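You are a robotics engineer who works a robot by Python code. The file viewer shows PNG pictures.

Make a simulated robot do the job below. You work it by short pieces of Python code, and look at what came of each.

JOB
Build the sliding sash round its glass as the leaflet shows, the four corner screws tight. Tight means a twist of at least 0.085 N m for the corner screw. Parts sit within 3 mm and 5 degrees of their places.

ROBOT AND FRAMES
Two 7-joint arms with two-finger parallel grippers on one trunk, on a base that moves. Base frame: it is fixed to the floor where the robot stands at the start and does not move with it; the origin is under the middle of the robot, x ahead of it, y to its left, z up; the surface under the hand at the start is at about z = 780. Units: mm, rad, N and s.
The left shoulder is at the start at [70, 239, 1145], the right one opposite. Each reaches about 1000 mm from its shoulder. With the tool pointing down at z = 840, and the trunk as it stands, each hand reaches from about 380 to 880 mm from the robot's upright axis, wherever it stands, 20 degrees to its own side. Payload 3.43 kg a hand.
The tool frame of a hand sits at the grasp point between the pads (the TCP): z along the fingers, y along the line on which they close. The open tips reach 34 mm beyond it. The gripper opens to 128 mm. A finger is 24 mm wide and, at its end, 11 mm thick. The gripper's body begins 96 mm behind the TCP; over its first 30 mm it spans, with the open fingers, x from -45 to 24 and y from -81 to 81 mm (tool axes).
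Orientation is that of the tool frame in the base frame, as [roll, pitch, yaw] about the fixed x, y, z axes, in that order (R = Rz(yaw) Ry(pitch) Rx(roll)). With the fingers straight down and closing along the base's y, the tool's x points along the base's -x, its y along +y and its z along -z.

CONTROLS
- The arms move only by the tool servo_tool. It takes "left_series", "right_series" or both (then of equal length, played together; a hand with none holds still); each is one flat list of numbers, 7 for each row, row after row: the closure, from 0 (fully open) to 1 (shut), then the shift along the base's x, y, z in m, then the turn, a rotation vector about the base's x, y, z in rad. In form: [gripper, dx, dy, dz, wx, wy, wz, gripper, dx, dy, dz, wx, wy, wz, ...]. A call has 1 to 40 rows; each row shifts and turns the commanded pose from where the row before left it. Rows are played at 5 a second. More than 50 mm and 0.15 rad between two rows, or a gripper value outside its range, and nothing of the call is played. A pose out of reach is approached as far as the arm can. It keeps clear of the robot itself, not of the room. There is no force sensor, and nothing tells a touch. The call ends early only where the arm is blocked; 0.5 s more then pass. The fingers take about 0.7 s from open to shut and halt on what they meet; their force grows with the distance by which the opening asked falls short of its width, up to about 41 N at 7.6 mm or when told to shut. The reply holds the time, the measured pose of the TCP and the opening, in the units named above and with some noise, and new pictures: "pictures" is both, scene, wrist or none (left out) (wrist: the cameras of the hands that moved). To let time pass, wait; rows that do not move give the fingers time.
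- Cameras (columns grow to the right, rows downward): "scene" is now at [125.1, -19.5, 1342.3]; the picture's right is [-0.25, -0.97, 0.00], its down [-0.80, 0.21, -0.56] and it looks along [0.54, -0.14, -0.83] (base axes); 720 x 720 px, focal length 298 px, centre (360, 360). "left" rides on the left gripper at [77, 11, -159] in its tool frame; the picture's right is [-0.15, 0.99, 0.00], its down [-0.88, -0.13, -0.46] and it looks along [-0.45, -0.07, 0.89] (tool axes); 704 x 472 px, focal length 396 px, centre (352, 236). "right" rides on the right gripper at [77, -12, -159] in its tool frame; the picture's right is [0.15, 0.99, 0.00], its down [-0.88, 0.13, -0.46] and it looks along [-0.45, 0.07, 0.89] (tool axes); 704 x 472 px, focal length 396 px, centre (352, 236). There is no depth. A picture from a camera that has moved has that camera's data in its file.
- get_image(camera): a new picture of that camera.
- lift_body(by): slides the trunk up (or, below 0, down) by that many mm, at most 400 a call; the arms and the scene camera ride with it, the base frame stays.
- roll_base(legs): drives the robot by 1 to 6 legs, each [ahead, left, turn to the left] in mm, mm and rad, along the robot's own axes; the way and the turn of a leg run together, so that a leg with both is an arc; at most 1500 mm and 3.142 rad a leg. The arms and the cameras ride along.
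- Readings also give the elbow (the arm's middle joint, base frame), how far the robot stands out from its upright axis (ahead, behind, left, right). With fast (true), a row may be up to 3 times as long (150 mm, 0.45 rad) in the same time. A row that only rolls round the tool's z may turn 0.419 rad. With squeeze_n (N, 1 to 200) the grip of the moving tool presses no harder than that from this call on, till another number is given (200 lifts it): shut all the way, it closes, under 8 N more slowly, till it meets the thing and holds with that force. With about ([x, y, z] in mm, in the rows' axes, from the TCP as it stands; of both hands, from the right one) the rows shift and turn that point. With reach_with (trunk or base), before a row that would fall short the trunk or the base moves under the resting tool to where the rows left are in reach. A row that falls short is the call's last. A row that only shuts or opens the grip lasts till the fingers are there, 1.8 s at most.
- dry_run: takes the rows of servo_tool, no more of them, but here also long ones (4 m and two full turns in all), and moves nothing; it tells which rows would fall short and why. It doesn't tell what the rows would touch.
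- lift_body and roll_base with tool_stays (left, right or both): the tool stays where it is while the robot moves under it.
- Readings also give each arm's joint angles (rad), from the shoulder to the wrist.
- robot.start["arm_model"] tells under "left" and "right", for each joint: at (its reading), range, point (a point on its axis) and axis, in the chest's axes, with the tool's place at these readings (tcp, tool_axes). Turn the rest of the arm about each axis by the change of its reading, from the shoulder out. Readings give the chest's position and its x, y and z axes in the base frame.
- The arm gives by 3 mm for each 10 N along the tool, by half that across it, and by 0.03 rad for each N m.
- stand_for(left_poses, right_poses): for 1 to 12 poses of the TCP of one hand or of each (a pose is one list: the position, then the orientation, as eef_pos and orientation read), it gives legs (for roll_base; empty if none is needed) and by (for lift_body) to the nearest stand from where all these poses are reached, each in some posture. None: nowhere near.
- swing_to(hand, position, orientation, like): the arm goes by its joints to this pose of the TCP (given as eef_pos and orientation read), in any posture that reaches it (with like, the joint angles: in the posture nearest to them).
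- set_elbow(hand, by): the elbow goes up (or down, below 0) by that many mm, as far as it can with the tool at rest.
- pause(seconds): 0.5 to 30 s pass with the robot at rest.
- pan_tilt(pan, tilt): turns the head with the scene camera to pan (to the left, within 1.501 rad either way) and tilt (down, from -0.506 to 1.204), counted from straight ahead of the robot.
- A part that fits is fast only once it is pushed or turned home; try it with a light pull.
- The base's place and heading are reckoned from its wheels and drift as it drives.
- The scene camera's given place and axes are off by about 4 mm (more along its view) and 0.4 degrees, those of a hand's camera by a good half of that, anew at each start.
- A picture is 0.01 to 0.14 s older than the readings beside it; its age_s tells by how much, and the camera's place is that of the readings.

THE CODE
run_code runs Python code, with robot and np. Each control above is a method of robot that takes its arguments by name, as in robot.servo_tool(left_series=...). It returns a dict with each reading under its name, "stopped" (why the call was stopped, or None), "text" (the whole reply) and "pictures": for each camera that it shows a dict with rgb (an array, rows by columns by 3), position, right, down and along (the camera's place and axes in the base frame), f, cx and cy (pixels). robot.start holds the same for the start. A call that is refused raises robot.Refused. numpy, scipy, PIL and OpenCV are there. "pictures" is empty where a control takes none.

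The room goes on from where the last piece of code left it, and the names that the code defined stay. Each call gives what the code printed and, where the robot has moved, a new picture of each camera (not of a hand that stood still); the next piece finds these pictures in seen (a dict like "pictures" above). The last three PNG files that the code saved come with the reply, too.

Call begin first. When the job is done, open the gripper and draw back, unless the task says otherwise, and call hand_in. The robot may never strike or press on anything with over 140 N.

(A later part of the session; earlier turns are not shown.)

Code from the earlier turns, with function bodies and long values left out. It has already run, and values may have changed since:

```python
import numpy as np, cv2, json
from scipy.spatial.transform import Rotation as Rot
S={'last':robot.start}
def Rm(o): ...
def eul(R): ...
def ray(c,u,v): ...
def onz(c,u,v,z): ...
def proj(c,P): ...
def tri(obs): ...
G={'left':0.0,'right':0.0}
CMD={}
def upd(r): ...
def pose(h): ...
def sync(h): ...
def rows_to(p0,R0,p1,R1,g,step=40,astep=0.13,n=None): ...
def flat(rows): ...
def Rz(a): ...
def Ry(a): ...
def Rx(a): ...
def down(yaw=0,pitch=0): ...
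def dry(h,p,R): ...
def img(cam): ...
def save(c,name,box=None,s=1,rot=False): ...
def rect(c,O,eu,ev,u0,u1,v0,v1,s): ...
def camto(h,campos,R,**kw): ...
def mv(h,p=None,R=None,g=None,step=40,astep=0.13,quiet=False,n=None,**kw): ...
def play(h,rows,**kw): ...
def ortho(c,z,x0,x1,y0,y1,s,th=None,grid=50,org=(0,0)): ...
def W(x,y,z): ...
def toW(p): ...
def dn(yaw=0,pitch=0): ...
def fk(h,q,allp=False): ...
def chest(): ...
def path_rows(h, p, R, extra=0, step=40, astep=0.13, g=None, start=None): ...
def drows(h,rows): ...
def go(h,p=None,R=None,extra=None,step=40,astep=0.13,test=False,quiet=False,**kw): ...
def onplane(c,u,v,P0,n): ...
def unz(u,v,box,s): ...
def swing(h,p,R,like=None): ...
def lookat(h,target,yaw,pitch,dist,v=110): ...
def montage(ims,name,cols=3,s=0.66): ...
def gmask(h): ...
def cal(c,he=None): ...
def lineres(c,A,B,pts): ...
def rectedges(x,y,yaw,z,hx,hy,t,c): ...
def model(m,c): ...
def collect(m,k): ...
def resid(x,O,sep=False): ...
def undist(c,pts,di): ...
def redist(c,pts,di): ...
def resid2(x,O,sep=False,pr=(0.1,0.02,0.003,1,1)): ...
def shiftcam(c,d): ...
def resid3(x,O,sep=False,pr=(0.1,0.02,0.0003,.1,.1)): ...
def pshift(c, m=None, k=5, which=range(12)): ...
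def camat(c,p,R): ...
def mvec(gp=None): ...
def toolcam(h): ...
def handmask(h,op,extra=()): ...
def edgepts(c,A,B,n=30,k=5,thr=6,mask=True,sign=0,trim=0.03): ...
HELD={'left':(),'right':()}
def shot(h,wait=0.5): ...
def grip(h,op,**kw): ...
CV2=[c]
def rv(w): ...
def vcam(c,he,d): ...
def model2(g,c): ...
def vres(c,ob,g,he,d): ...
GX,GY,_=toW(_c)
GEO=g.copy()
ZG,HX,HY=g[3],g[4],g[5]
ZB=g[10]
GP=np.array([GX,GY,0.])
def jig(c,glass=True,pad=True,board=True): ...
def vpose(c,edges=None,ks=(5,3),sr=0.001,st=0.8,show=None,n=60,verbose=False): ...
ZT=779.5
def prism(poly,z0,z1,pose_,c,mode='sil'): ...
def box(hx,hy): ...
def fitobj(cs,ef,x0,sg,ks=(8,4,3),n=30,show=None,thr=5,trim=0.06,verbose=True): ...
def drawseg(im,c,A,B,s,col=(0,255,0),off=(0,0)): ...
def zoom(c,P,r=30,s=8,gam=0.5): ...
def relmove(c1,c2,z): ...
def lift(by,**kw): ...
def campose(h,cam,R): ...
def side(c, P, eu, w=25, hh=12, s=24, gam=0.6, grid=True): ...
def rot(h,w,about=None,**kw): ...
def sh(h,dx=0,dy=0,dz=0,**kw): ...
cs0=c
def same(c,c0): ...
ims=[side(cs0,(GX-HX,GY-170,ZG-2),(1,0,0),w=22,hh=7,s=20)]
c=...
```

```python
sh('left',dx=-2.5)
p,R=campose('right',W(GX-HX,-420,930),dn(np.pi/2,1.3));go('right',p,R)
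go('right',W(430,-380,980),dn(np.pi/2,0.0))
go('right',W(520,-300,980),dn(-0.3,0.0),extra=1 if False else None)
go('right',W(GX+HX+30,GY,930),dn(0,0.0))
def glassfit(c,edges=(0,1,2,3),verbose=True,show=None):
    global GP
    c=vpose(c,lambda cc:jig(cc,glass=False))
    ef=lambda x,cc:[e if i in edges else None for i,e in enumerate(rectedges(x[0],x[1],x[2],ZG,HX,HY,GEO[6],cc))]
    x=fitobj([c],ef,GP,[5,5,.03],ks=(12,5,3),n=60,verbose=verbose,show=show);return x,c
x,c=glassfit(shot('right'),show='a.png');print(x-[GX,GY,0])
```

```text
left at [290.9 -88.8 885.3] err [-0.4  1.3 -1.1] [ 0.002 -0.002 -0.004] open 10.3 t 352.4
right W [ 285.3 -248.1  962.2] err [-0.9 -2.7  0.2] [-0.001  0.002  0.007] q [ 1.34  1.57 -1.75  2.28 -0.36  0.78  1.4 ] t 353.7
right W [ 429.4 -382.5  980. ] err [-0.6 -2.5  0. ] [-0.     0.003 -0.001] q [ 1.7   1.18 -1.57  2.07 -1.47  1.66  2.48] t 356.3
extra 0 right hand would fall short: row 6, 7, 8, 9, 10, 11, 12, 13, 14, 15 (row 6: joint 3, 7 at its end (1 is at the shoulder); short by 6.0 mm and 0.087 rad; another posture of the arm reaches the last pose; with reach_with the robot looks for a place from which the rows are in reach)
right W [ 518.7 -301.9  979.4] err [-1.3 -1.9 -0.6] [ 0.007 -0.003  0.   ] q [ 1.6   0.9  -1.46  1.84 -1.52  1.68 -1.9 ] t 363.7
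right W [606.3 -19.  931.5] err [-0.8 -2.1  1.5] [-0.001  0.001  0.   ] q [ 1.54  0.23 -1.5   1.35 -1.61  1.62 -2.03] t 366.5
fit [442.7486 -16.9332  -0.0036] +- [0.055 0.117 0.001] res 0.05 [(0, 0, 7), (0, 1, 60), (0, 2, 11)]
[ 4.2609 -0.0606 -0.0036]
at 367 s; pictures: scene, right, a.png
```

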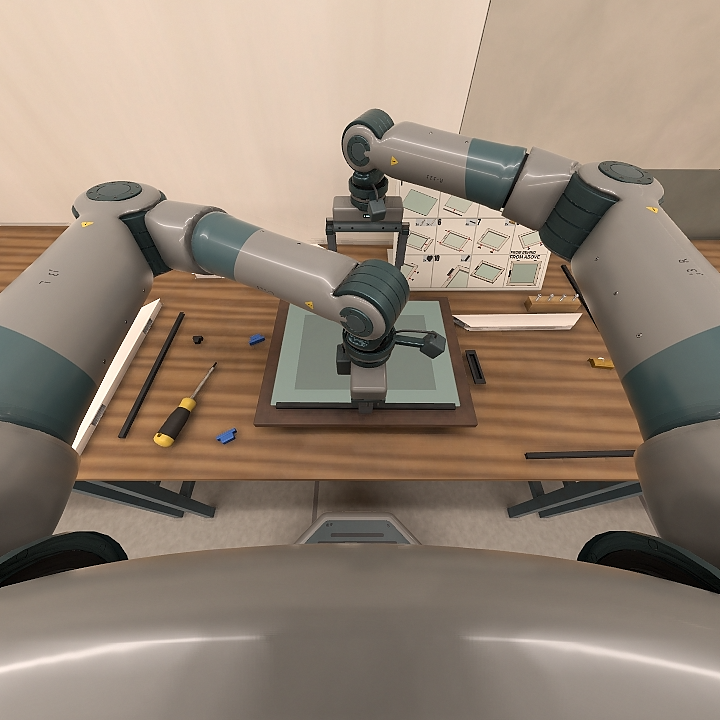

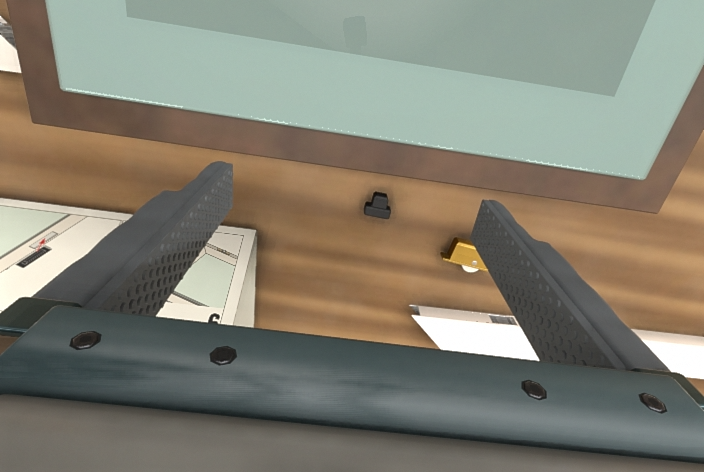

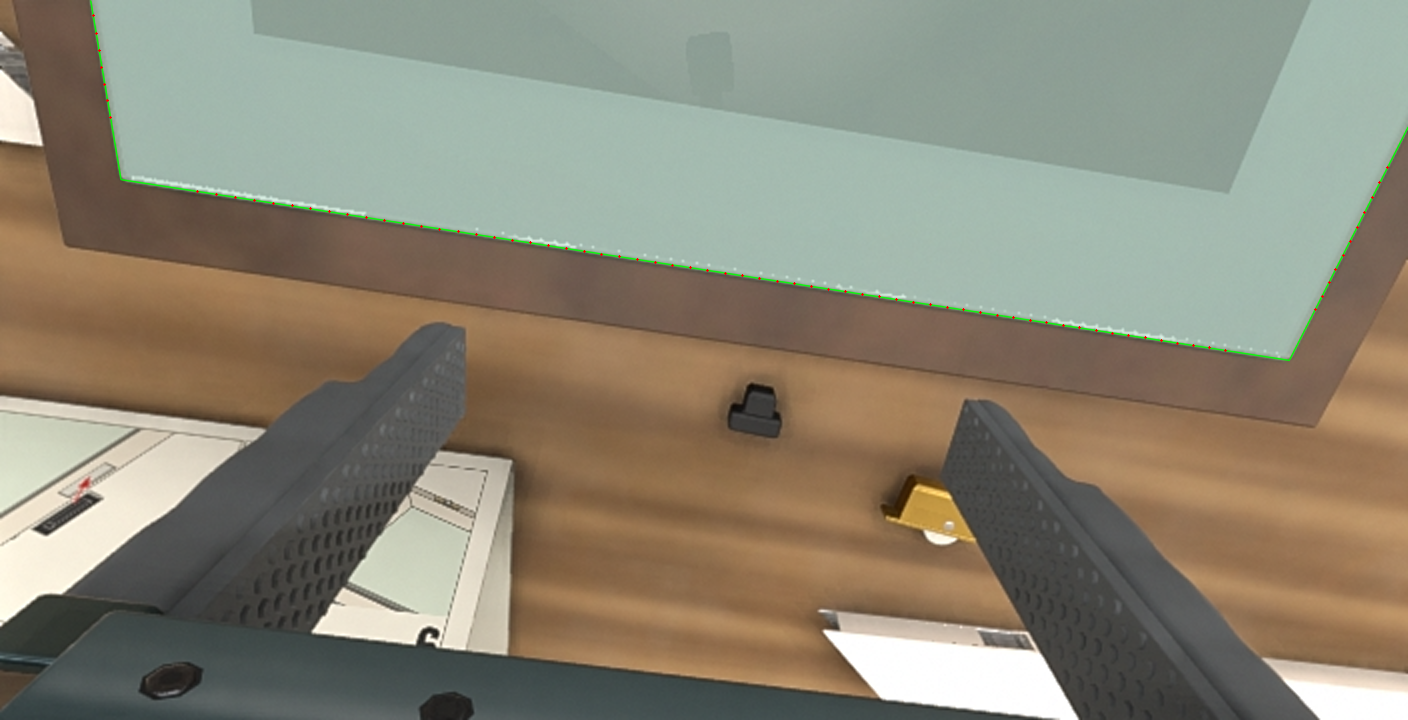

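```python
GP=x.copy()
ZP=ZB+34.7+3
mv('right',W(GP[0]+HX+12+5,GY+2,ZP+25),quiet=True);mv('right',W(GP[0]+HX+12+5,GY+2,ZP),step=10)
grip('left',20,squeeze_n=200);HELD['left']=()
sh('left',dz=40,step=15,quiet=True)
go('left',W(275,GY,930),dn(0));grip('left',128)
def lipfit(c,side_,x0,verbose=True,show=None,hl=None,z=None):
    # side_: 0 right,1 far,2 left,3 near ; x = (inner edge distance from jig centre, shift along, yaw)
    n=np.array([(0,-1),(1,0),(0,1),(-1,0)][side_],float);t=np.array([-n[1],n[0]])
    hl=(168.5 if side_ in (1,3) else 128.5) if hl is None else hl;z=ZG+1.9 if z is None else z
    def ef(x,cc):
        n2=Rz(x[2])[:2,:2]@n;t2=Rz(x[2])[:2,:2]@t;C=np.array([GX,GY])+n*x[0]+t*x[1]
        P=lambda a,b:W(*(C+t2*a+n2*b),z)
        return [(P(-hl,0),P(hl,0)),(P(hl,0),P(hl,7)),(P(-hl,0),P(-hl,7))]
    return fitobj([c],ef,x0,[5,3,.03],ks=(10,5,3),n=40,verbose=verbose,show=show,trim=0.1)
c=vpose(shot('left'),lambda cc:jig(cc,glass=False),verbose=2)
lipfit(c,3,[130.5,0,0],show='a.png')
```

```text
right at [ 575.7 -161.6  877.6] err [-1.4 -3.2  0.4] [-0.001  0.003  0.   ] open 128.0 t 368.8
left W [273.  -17.6 928.6] err [-2.  -0.8 -1.4] [-0.003  0.009 -0.006] q [ 1.57  0.18 -1.54  2.33 -1.56  1.59 -1.  ] t 374.0
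vis tcp [272.96 -17.13 929.45] cmd [275.  -16.9 930. ] d [0.   0.1  0.85] [ 0.  -0.  -0.1] [(8, 10, -0.02), (10, 14, -0.0)]
fit [130.7312   0.3951  -0.0036] +- [0.112 0.067 0.003] res 0.47 [(0, 0, 21), (0, 1, 40), (0, 2, 40)]
at 375 s; pictures: scene, right, left, a.png
```

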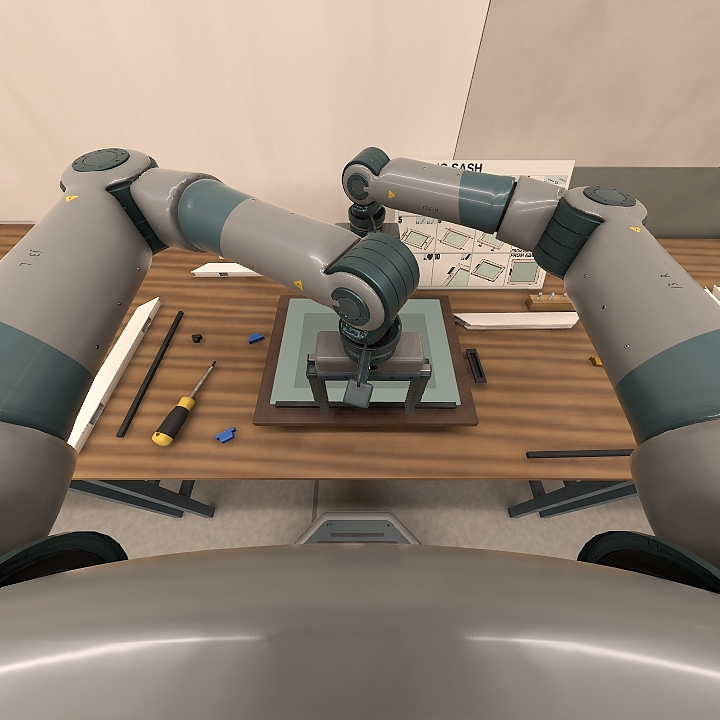

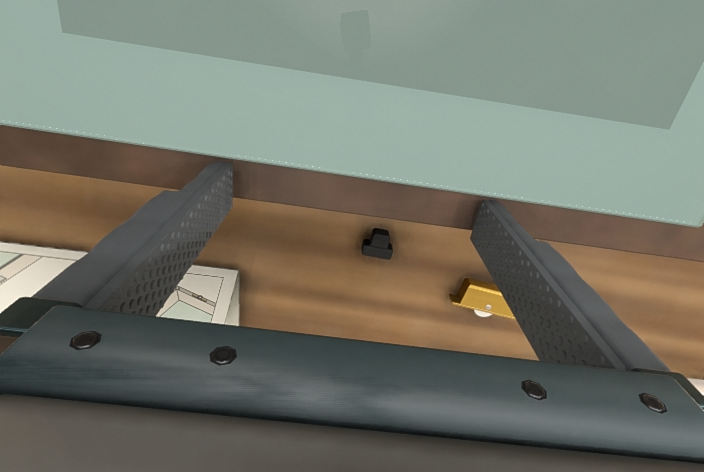

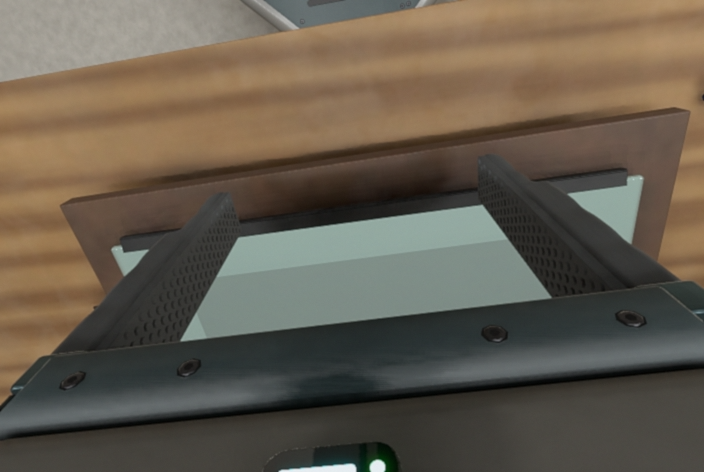

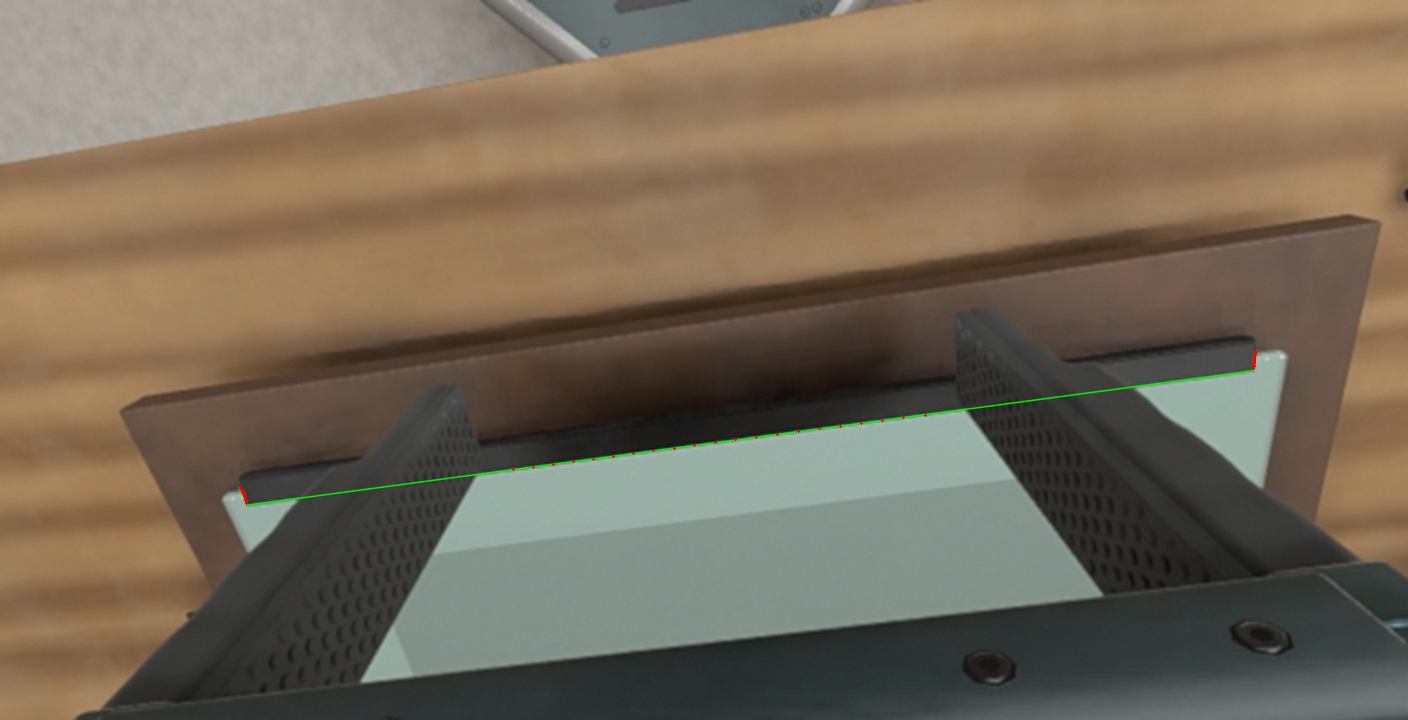

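```python
mv('left',W(GP[0]-HX-7-12-5,GY,ZP+20),quiet=True);mv('left',W(GP[0]-HX-7-12-4,GY,ZP),step=10)
def both(dl,dr,n=1,**kw):
    rows={}
    for h,d in (('left',dl),('right',dr)):
        p,R=CMD[h];p1=p+W(*d);rows[h]=rows_to(p,R,p1,R,G[h],n=n);CMD[h]=(p1,R)
    r=upd(robot.servo_tool(left_series=flat(rows['left']),right_series=flat(rows['right']),**kw))
    if r.get('stopped') or 'out of reach' in r['text']:
        print(r['text']);sync('left');sync('right');raise RuntimeError('short')
    return r
def lag(h): return toW(pose(h)[0]-CMD[h][0]).round(1)
lx=np.array([130.7,0.4,-0.0036])
def depth():
    global GP,lx
    GP,cr=glassfit(shot('right'),edges=(0,1,2),verbose=False)
    cl=vpose(shot('left',0),lambda cc:jig(cc,glass=False));lx=lipfit(cl,3,lx,verbose=False)
    print('glass',(GP-[GX,GY,0]).round(3),'lip',lx.round(3),'depth',round(HX-(GP[0]-GX)-lx[0],2),'lag',lag('left'),lag('right'),'tcp',toW(cl['tcp'][0]).round(1),toW(cr['tcp'][0]).round(1))
for dl,dr in [(2,-5),(2,-3),(2,-2),(2,-2)]:
    both((dl,0,0),(dr,0,0));depth()
```

```text
left at [266.5 -82.4 875. ] err [-2.4  1.6 -2.2] [-0.003  0.006 -0.005] open 127.5 t 377.3
glass [ 4.322 -0.061 -0.003] lip [130.409  -0.083  -0.003] depth 3.82 lag [-1.9 -0.  -0.3] [-0.1 -4.6  1.1] tcp [281.3 -16.2 876.1] [593.5 -18.6 877.9]
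glass [ 2.929 -0.056 -0.003] lip [132.323  -0.096  -0.004] depth 3.3 lag [-1.8 -0.5 -2. ] [ 0.6 -4.6  1. ] tcp [283.4 -17.3 875. ] [591.9 -18.9 878.3]
glass [ 2.299 -0.054 -0.003] lip [132.429   0.022  -0.006] depth 3.82 lag [-3.  -0.7 -1.6] [ 2.3 -4.7  0.8] tcp [284.2 -17.6 875.7] [591.2 -19.  878.5]
glass [ 1.978 -0.053 -0.004] lip [131.893  -0.176  -0.005] depth 4.68 lag [-4.3  0.8 -2.3] [ 5.7 -4.3  1.3] tcp [284.9 -16.9 875.8] [590.7 -19.2 878.7]
at 381 s; pictures: scene, right, left
```

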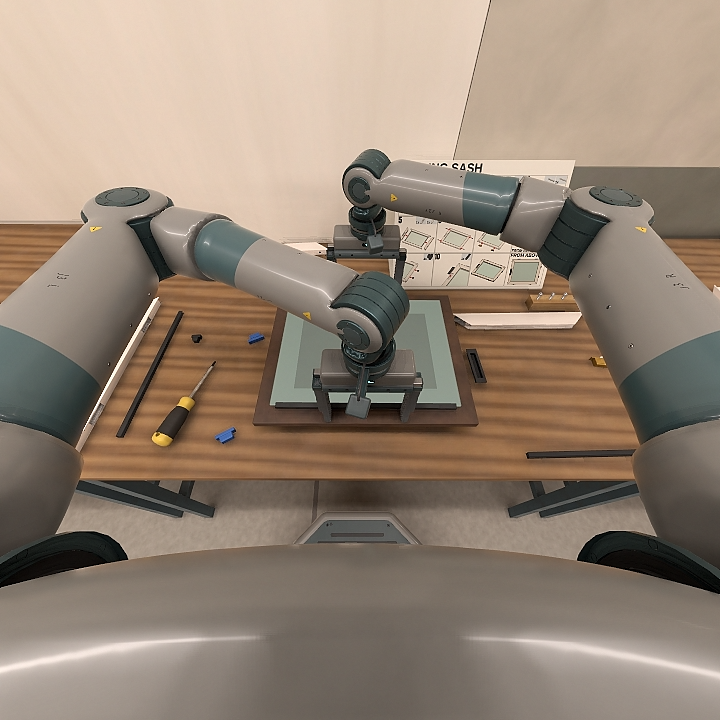

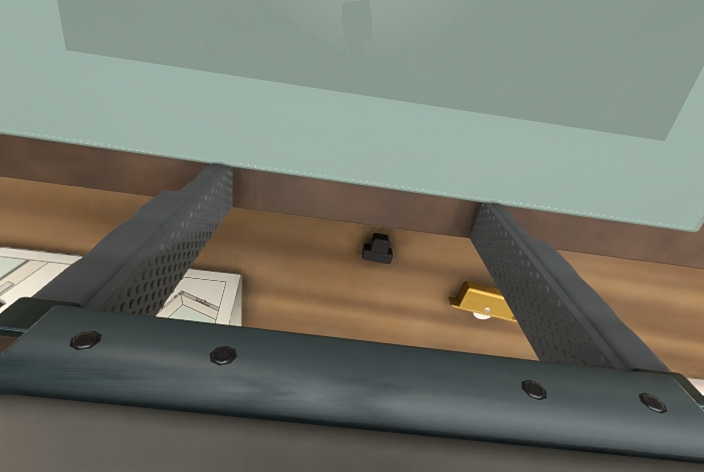

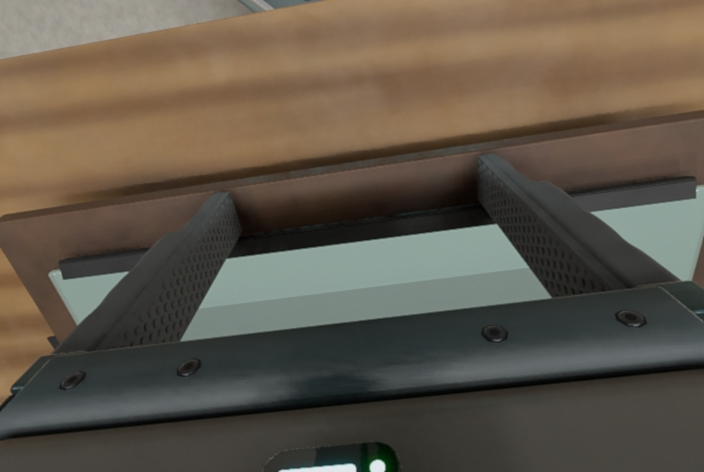

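```python
for dl,dr in [(2,-1),(2,-1),(2,-1),(2,-1)]:
    both((dl,0,0),(dr,0,0));depth()
```

```text
glass [ 1.927 -0.053 -0.004] lip [131.371   0.094  -0.004] depth 5.25 lag [-5.8 -0.5 -0.7] [ 6.5 -4.3  1.4] tcp [285.4 -17.2 876.4] [590.5 -19.3 878.7]
glass [ 0.743 -0.048 -0.004] lip [127.349  -1.099  -0.004] depth 10.46 lag [-4.9  1.5  0.3] [ 4.5 -4.2  1.2] tcp [288.3 -15.9 878. ] [589.3 -19.1 878.6]
glass [ 0.722 -0.048 -0.004] lip [127.572  -0.829  -0.003] depth 10.25 lag [-6.7  1.5  0.4] [ 5.3 -4.3  1.2] tcp [288.5 -15.6 877.8] [589.2 -19.1 878.7]
glass [ 0.703 -0.048 -0.004] lip [128.77   -0.037  -0.004] depth 9.07 lag [-9.2  0.5 -1.1] [ 6.2 -4.3  1.3] tcp [288.  -17.  876.8] [589.  -19.1 878.8]
at 385 s; pictures: scene, left
```

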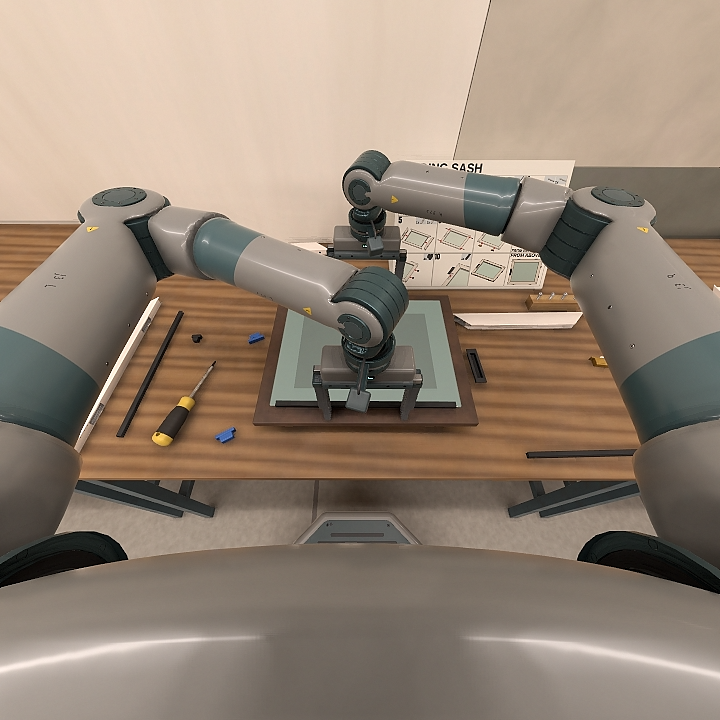

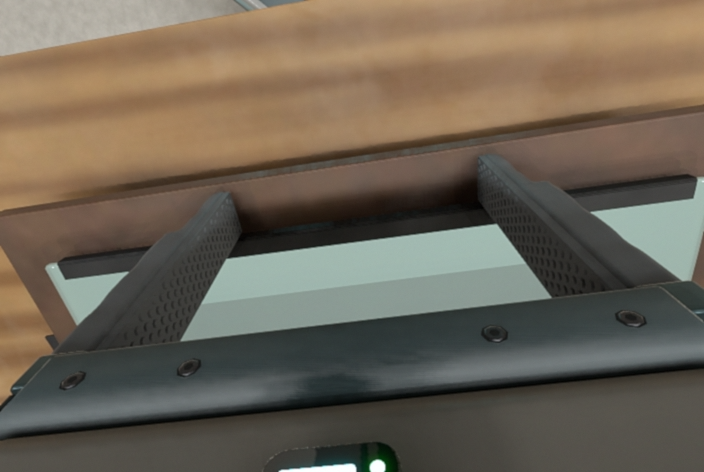

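```python
both((-14,0,0),(10,0,0),n=2);both((0,0,60),(0,0,60),n=3)
go('right',W(450,-380,980),dn(0),quiet=True)
go('left',W(350,GY+40,960),dn(0),quiet=True)
GP,c=glassfit(shot('left'),edges=(0,2),verbose=False);lx=lipfit(c,3,[129,0,0],show='a.png');print(GP-[GX,GY,0])
go('left',W(430,467,900),dn(np.pi),quiet=True);grip('left',28);c1=shot('left')
go('left',W(560,467,900),dn(np.pi),quiet=True);c2=shot('left')
go('left',W(320,467,900),dn(np.pi),quiet=True);c3=shot('left')
gask=lambda hl:(lambda x,c:[(e[0],e[1],e[2],1) for e in prism(box(5.3,hl),ZT,ZT+8,x,c)])
gask=lambda hl:(lambda x,c:prism(box(5.4,hl),ZT,ZT+8,x,c))
gA=fitobj([c1,c2,c3],gask(168.5),[433,466,np.pi/2],[10,10,.05],ks=(12,6,3),show='b.png')
```

```text
fit [128.6976  -0.2223  -0.0042] +- [0.07  0.058 0.001] res 0.26 [(0, 0, 40), (0, 1, 40), (0, 2, 40)]
[ 0.7035 -0.0304 -0.0027]
fit [432.8873 462.6986   1.5445] +- [0.067 0.066 0.001] res 0.25 [(0, 1, 22), (0, 3, 19), (1, 0, 30), (1, 1, 16), (1, 3, 6), (2, 1, 13), (2, 2, 30), (2, 3, 13)]
at 404 s; pictures: scene, right, left, a.png
```

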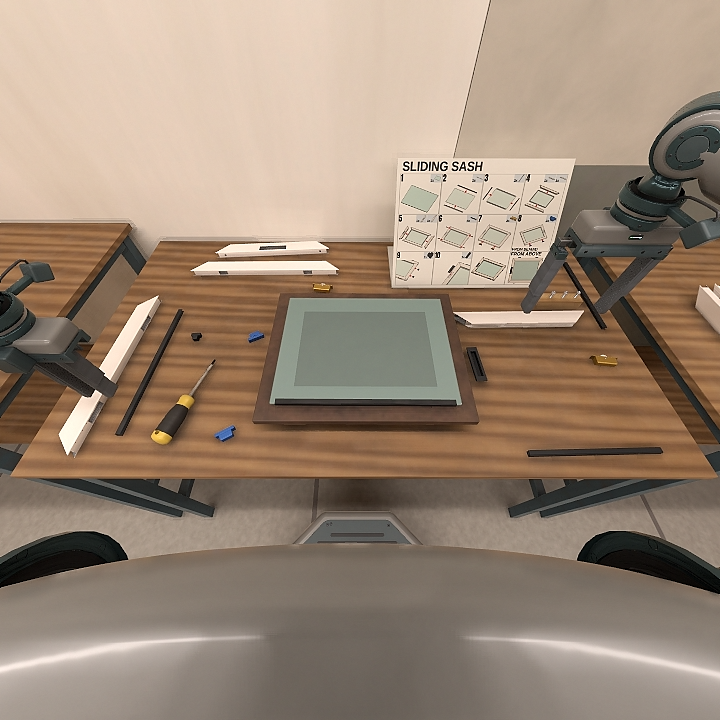

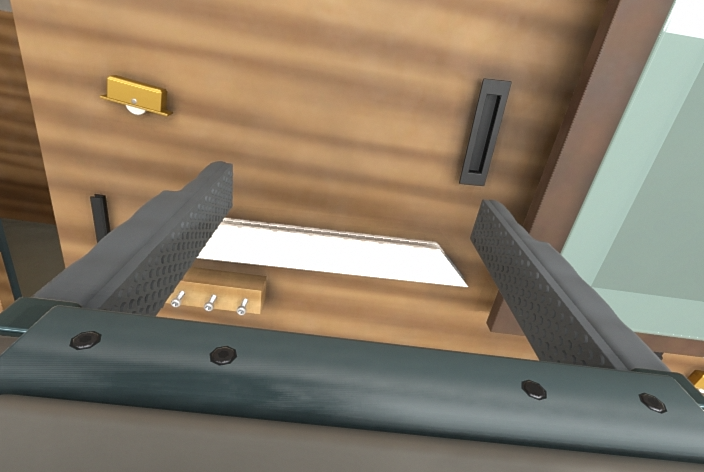

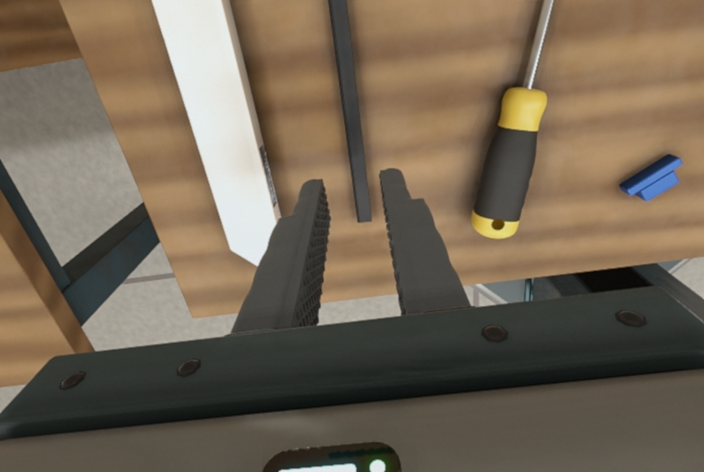

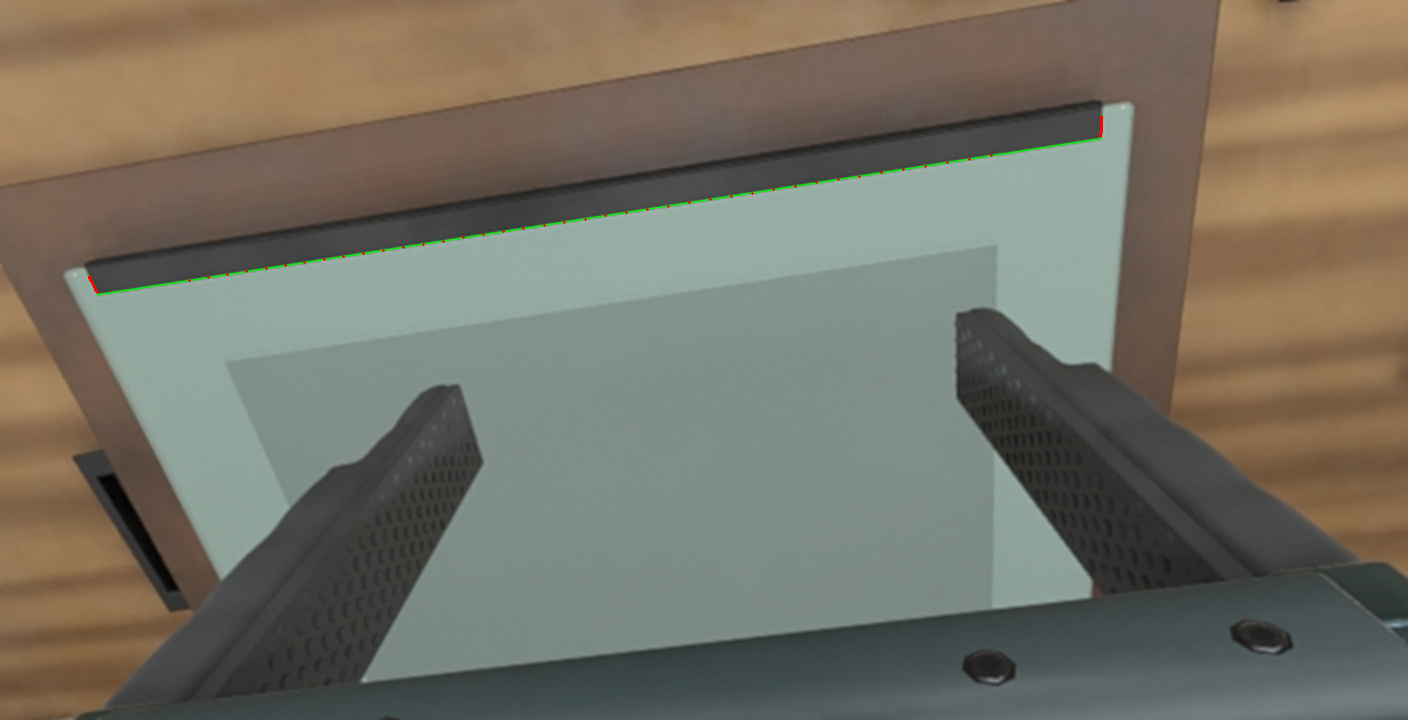

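```python
def rerr(h,R): return toW(Rot.from_matrix(pose(h)[1]@R.T).as_rotvec())
def trim(h,R,p=None,n=3,tol=0.0015):
    for i in range(n):
        e=rerr(h,R)
        if np.abs(e).max()<tol: break
        mv(h,None,rv(W(*(-e*0.85)))@CMD[h][1],quiet=True)
    return rerr(h,R)
def pick_shallow(h,xy,yaw,hl,hgt=6.2):
    R=dn(yaw);grip(h,28,squeeze_n=200);HELD[h]=()
    go(h,W(*xy,ZT+34.7+45),R,quiet=True);go(h,W(*xy,ZT+34.7+22),R,quiet=True,step=15);print('rot',trim(h,R))
    c=shot(h);x0=[xy[0],xy[1],yaw+np.pi/2];x=fitobj([c],gask(hl),x0,[4,4,.02],ks=(10,4,3),verbose=False)
    off=(Rz(-yaw)@np.r_[x[:2]-xy,0])[1];print('lateral',off.round(2),'dyaw',(x[2]-x0[2]).round(4))
    assert abs(off)<4
    e=toW(pose(h)[0]-CMD[h][0]);base=np.r_[xy-e[:2]*0.7+(Rz(yaw)@[0,off*0.7,0])[:2],ZT+34.7]
    mv(h,W(*(base+[0,0,4])),step=10,quiet=True);c0=shot(h)
    for dz in (1,-1,-2.5,-4,-5.5):
        mv(h,W(*(base+[0,0,dz])),quiet=True);c=shot(h);d=relmove(c0,c,ZT+4);c0=c;print(dz,toW(c['tcp'][0]).round(1),d[:3].round(2))
        if dz<0 and d[2]>-0.2: break
    cref=c;z=hgt-1.5
    for i in range(7):
        mv(h,W(*(base+[0,0,z])),quiet=True);c=shot(h);d=relmove(cref,c,ZT+4);print(' up',round(z,2),d[:3].round(2))
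        if abs(d[2]-hgt)<0.25: break
        z+=(hgt-d[2])*0.9
    op=grip(h,0,squeeze_n=8);c=shot(h);d=relmove(cref,c,ZT+4);Rp=pose(h)[1]
    print('open',op,'height',d[2].round(2),'rot',rerr(h,R),'tcp',toW(c['tcp'][0]).round(1))
    HELD[h]=([[x,y,z] for x in (-100,110) for y in (-8,8) for z in (30,44)],)
    sh(h,dz=10,step=5,quiet=True);print('open',S['last'][h+'_opening'])
    return R.T@Rp,d[2]
dR,hg=pick_shallow('left',gA[:2],np.pi-0.0263,168.5)
```

```text
rot [-0.0028 -0.0069  0.0003]
lateral 0.38 dyaw 0.0041
1 [431.6 462.7 813.3] [-0.11 -0.38 -2.7 ]
-1 [431.9 462.7 813.3] [-0.08 -0.41  0.18]
 up 4.7 [0.18 0.67 3.16]
 up 7.44 [-0.31  0.7   6.55]
 up 7.12 [0.26 0.9  6.32]
open 10.4 height 6.24 rot [-0.0066 -0.0018 -0.0007] tcp [431.3 462.8 822. ]
open 10.5
at 417 s; pictures: scene, left
```

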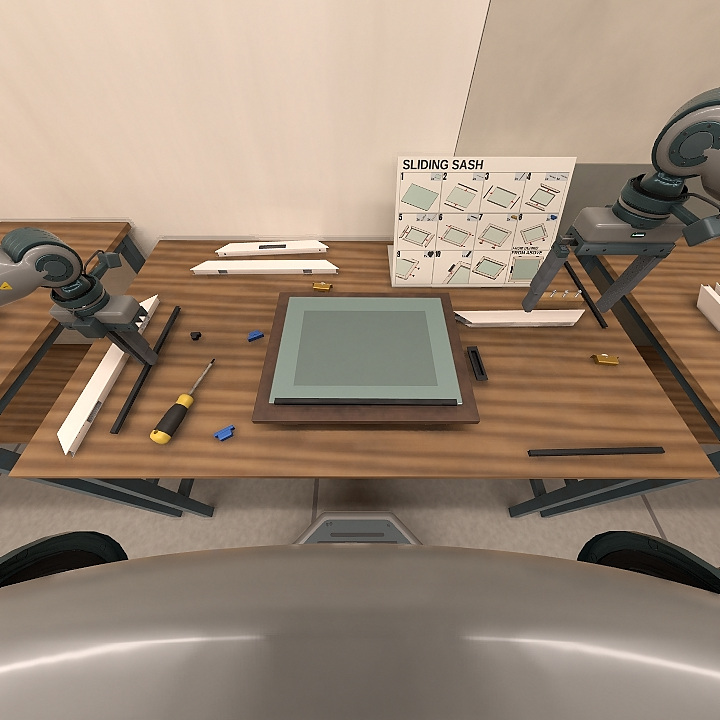

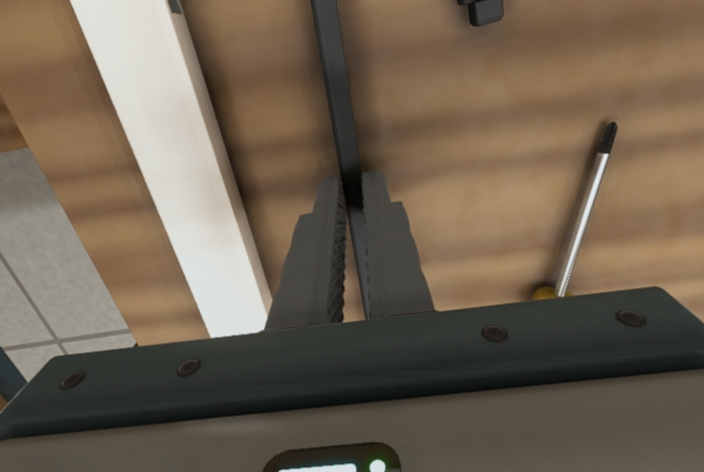

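```python
sh('left',dz=100,step=20,quiet=True)
go('left',W(520,300,930),dn(np.pi/2),step=25,astep=0.1,quiet=True)
Rt=dn(np.pi/2+GP[2])
go('left',W(GP[0]+HX+20,GY+1.3,930),Rt,step=25,quiet=True)
go('left',W(GP[0]+HX+20,GY+1.3,ZG+34.7+8),Rt,step=10)
go('right',W(430,-380,980),dn(np.pi/2,0.4),quiet=True)
p,R=campose('right',W(GP[0]+HX,-400,920),dn(np.pi/2,1.3));go('right',p,R)
p,R=campose('right',W(GP[0]+HX+3,-320,ZG-2),dn(np.pi/2,1.3));go('right',p,R,step=20);print(S['last']['right_elbow'])
mv('left',W(GP[0]+HX+10,GY+1.3,ZG+34.7+2.5),step=5);print(rerr('left',Rt@dR))
c=shot('right');print(toW(c['position']));cs0=c
save(side(c,(GP[0]+HX,GY-170,ZG-2),(1,0,0)),'a.png')
```

```text
left W [594.7 -13.6 891.5] err [-3.   2.  -1.8] [-0.001 -0.009 -0.005] q [ 1.47  0.17 -1.44  1.34 -1.71  1.66 -0.42] t 427.3
extra 0 right hand would fall short: row 7, 8, 9, 10, 11, 12, 13 (row 7: joint 7 at its end (1 is at the shoulder); short by 2.0 mm and 0.122 rad; another posture of the arm reaches the last pose; with reach_with the robot looks for a place from which the rows are in reach)
right W [ 564.1 -229.9  952.9] err [ 0.1 -4.6  0.9] [0.    0.    0.005] q [ 1.05  0.95 -1.1   1.46 -0.6   1.15  1.7 ] t 437.1
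right W [ 566.1 -149.5  881.4] err [-0.9 -4.1  0.8] [0.002 0.001 0.005] q [ 1.    0.83 -1.18  1.47 -0.64  0.99  1.64] t 438.9
[132.2, -583.7, 992.2]
left at [ 566.  -154.   885.8] err [-0.7  2.5 -2. ] [-0.002 -0.011 -0.005] open 10.4 t 439.9
[ 0.0029 -0.0172 -0.0038]
[ 581.321  -324.1999  849.2058]
at 440 s; pictures: scene, right, left, a.png
```

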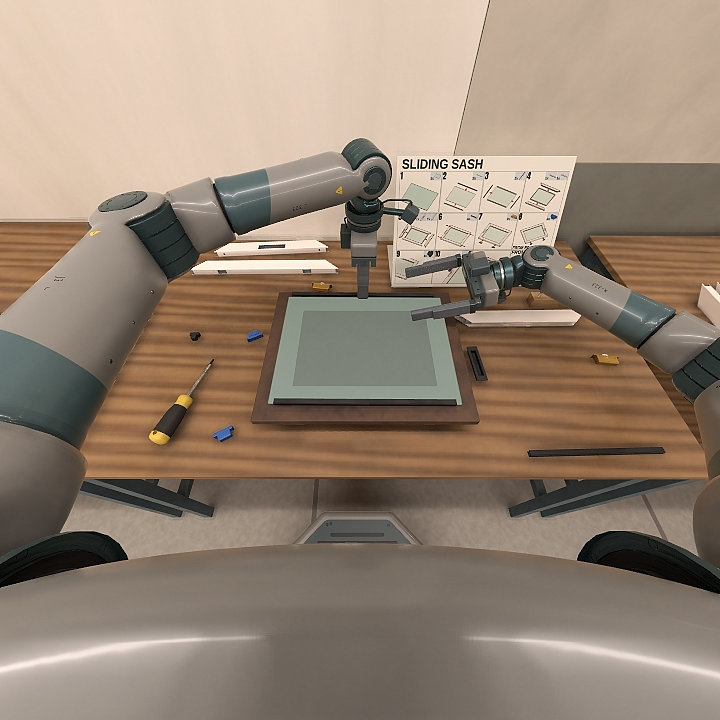

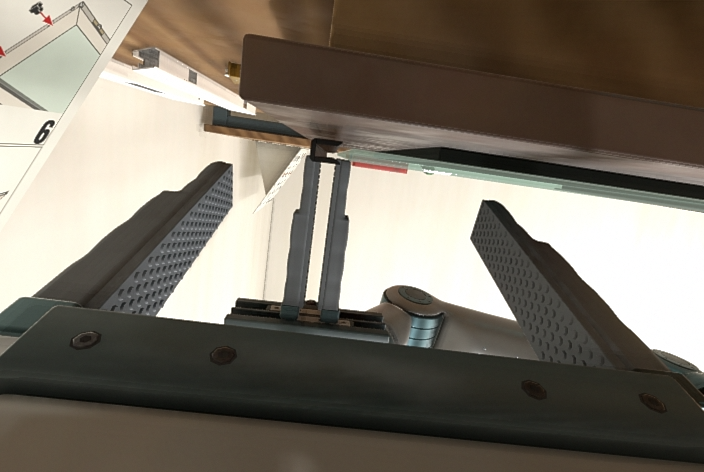

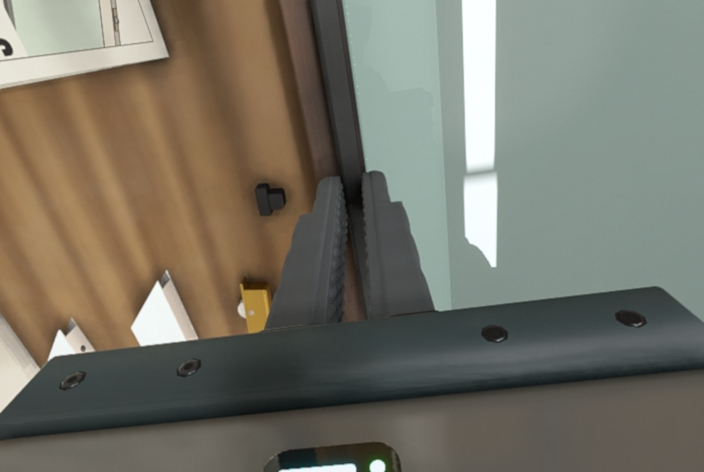

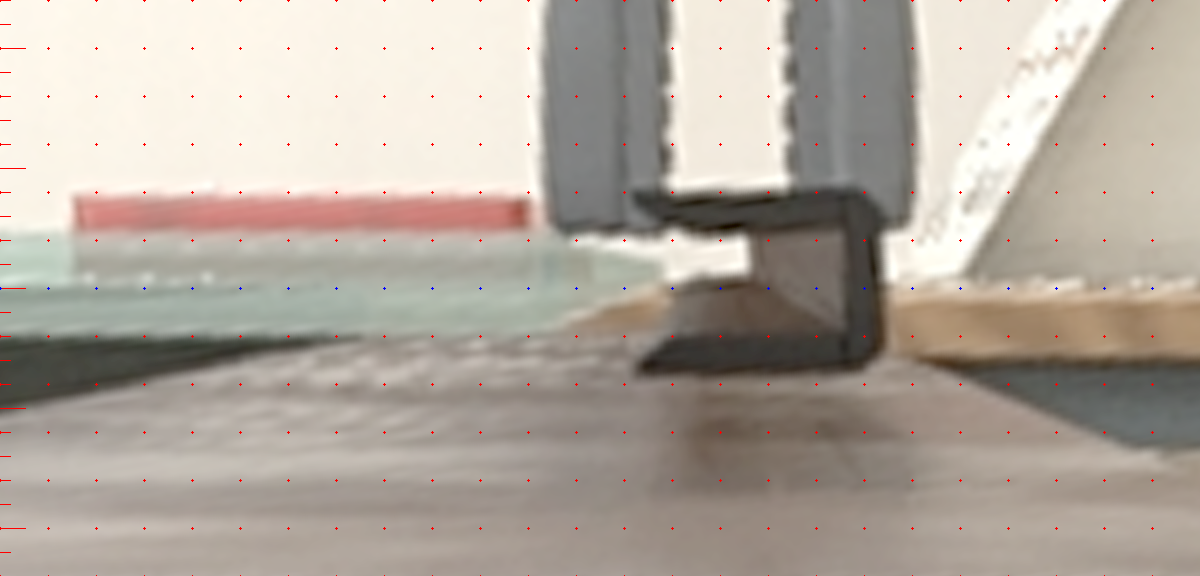

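```python
mv('left',CMD['left'][0]+W(0,-1.5,-1.0),rv(W(-0.007,0.010,0.002))@CMD['left'][1]);print(rerr('left',Rt@dR))
c=shot('right');cs0=c
save(side(c,(GP[0]+HX,GY-170,ZG-2),(1,0,0)),'a.png')
```

```text
left at [ 565.2 -155.8  884.8] err [-1.2  2.2 -2. ] [ 0.    -0.008 -0.004] open 10.4 t 440.9
[-0.003  -0.004  -0.0018]
at 441 s; pictures: scene, a.png
```

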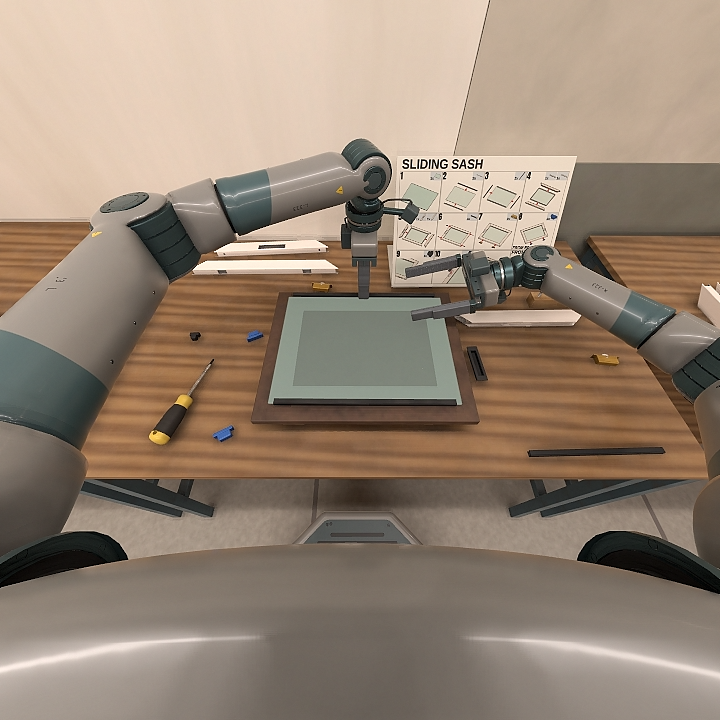

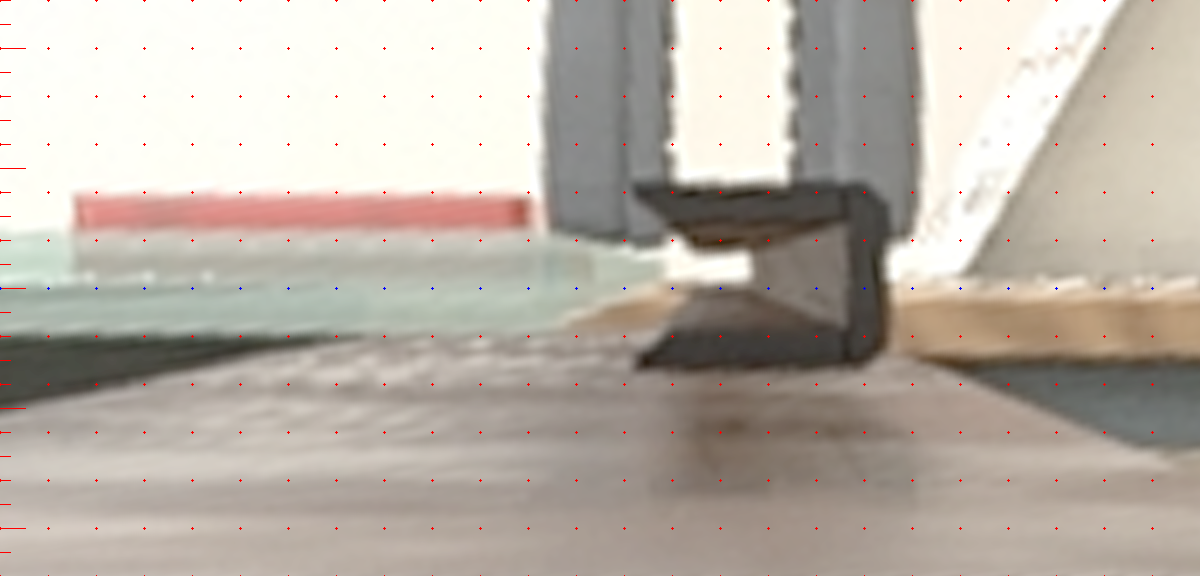

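```python
ims=[];sh('left',dx=-2,dz=-0.3)
for i in range(4):
    sh('left',dx=-2)
    c=shot('right');ims.append(side(same(c,cs0),(GP[0]+HX,GY-170,ZG-2),(1,0,0),w=22,hh=7,s=20))
save(np.vstack(ims),'a.png')
```

```text
left at [ 563.3 -155.8  886.1] err [-1.1  1.7 -0.4] [-0.    -0.009 -0.004] open 10.4 t 441.9
left at [ 561.1 -155.1  885.8] err [-1.4  1.9 -0.7] [-0.    -0.009 -0.004] open 10.4 t 442.4
left at [ 558.8 -154.6  884.8] err [-1.7  1.9 -1.7] [-0.    -0.009 -0.004] open 10.4 t 443.5
left at [ 557.1 -155.1  884.7] err [-1.5  1.  -1.8] [-0.    -0.009 -0.004] open 10.4 t 444.5
left at [ 555.3 -152.6  884. ] err [-1.4  3.  -2.5] [-0.    -0.009 -0.002] open 10.4 t 445.5
at 446 s; pictures: scene, left, a.png
```

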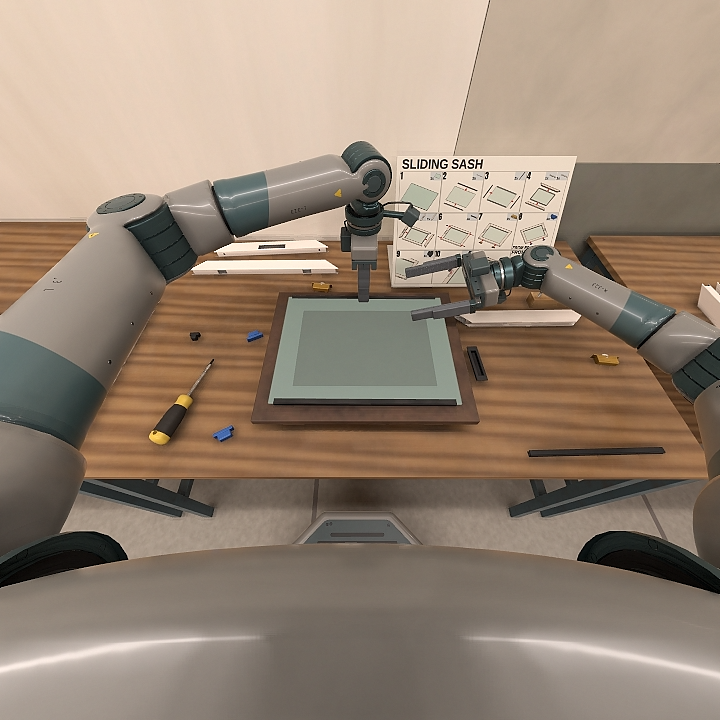

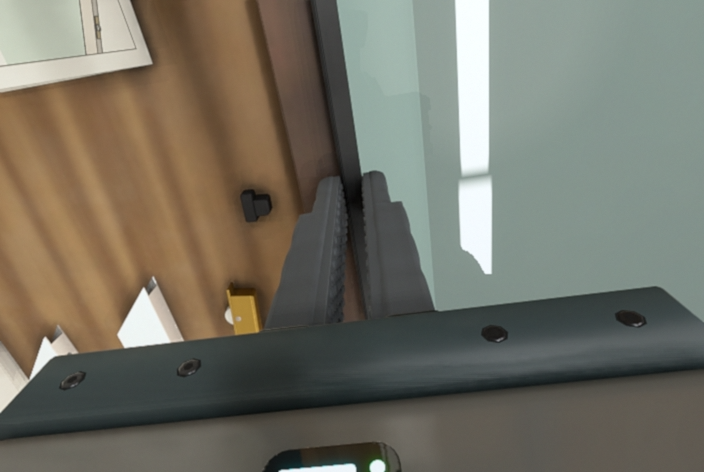

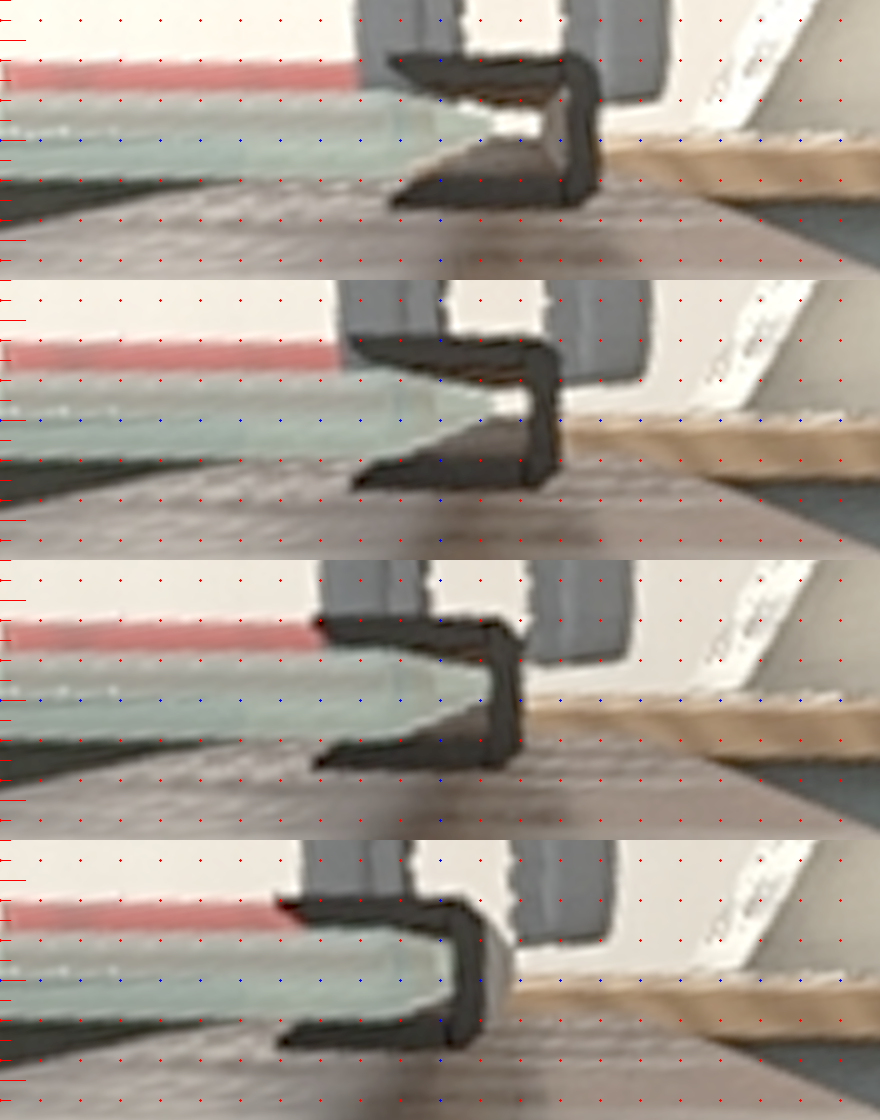

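```python
sh('left',dx=-1)
grip('left',20,squeeze_n=200);HELD['left']=()
sh('left',dz=45,step=15,quiet=True)
p,R=campose('right',W(GP[0]+HX,-420,950),dn(np.pi/2,1.3));go('right',p,R,quiet=True)
go('right',W(430,-380,980),dn(np.pi/2,0.0),quiet=True)
go('right',W(400,-330,980),dn(-0.3,0.0),quiet=True)
go('left',W(GX+HX+20,GY,940),dn(0),quiet=True);grip('left',128)
go('right',W(280,GY,930),dn(0),quiet=True)
c=vpose(shot('left'),lambda cc:jig(cc,glass=False),verbose=1);lf=lipfit(c,1,[133,0,0],show='a.png')
GP,c=glassfit(shot('left'),edges=(0,2),verbose=False);print(GP-[GX,GY,0])
c=vpose(shot('right'),lambda cc:jig(cc,glass=False),verbose=1);lx=lipfit(c,3,[129,0,0])
```

```text
left at [ 553.8 -153.9  885.4] err [-1.9  1.4 -1.1] [-0.    -0.009 -0.004] open 10.4 t 446.3
extra 0 right hand would fall short: row 6, 7, 8, 9, 10, 11, 12, 13, 14, 15 (row 6: joint 3, 7 at its end (1 is at the shoulder); short by 5.0 mm and 0.122 rad; another posture of the arm reaches the last pose; with reach_with the robot looks for a place from which the rows are in reach)
vis tcp [595.26 -15.11 939.43] cmd [597.  -16.9 940. ] d [-0.98  1.21 -0.37] [0.  0.3 0.7] 
fit [130.7028  -0.9079  -0.0044] +- [0.067 0.055 0.001] res 0.25 [(0, 0, 40), (0, 1, 40), (0, 2, 40)]
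[ 0.7025 -0.3842 -0.0028]
vis tcp [280.43 -21.39 931.01] cmd [280.  -16.9 930. ] d [ 0.   -0.24 -0.29] [-0.1  0.1  0.1] 
fit [129.4584  -0.4735  -0.0051] +- [0.111 0.056 0.003] res 0.18 [(0, 0, 21), (0, 1, 40), (0, 2, 40)]
at 468 s; pictures: scene, right, left, a.png
```

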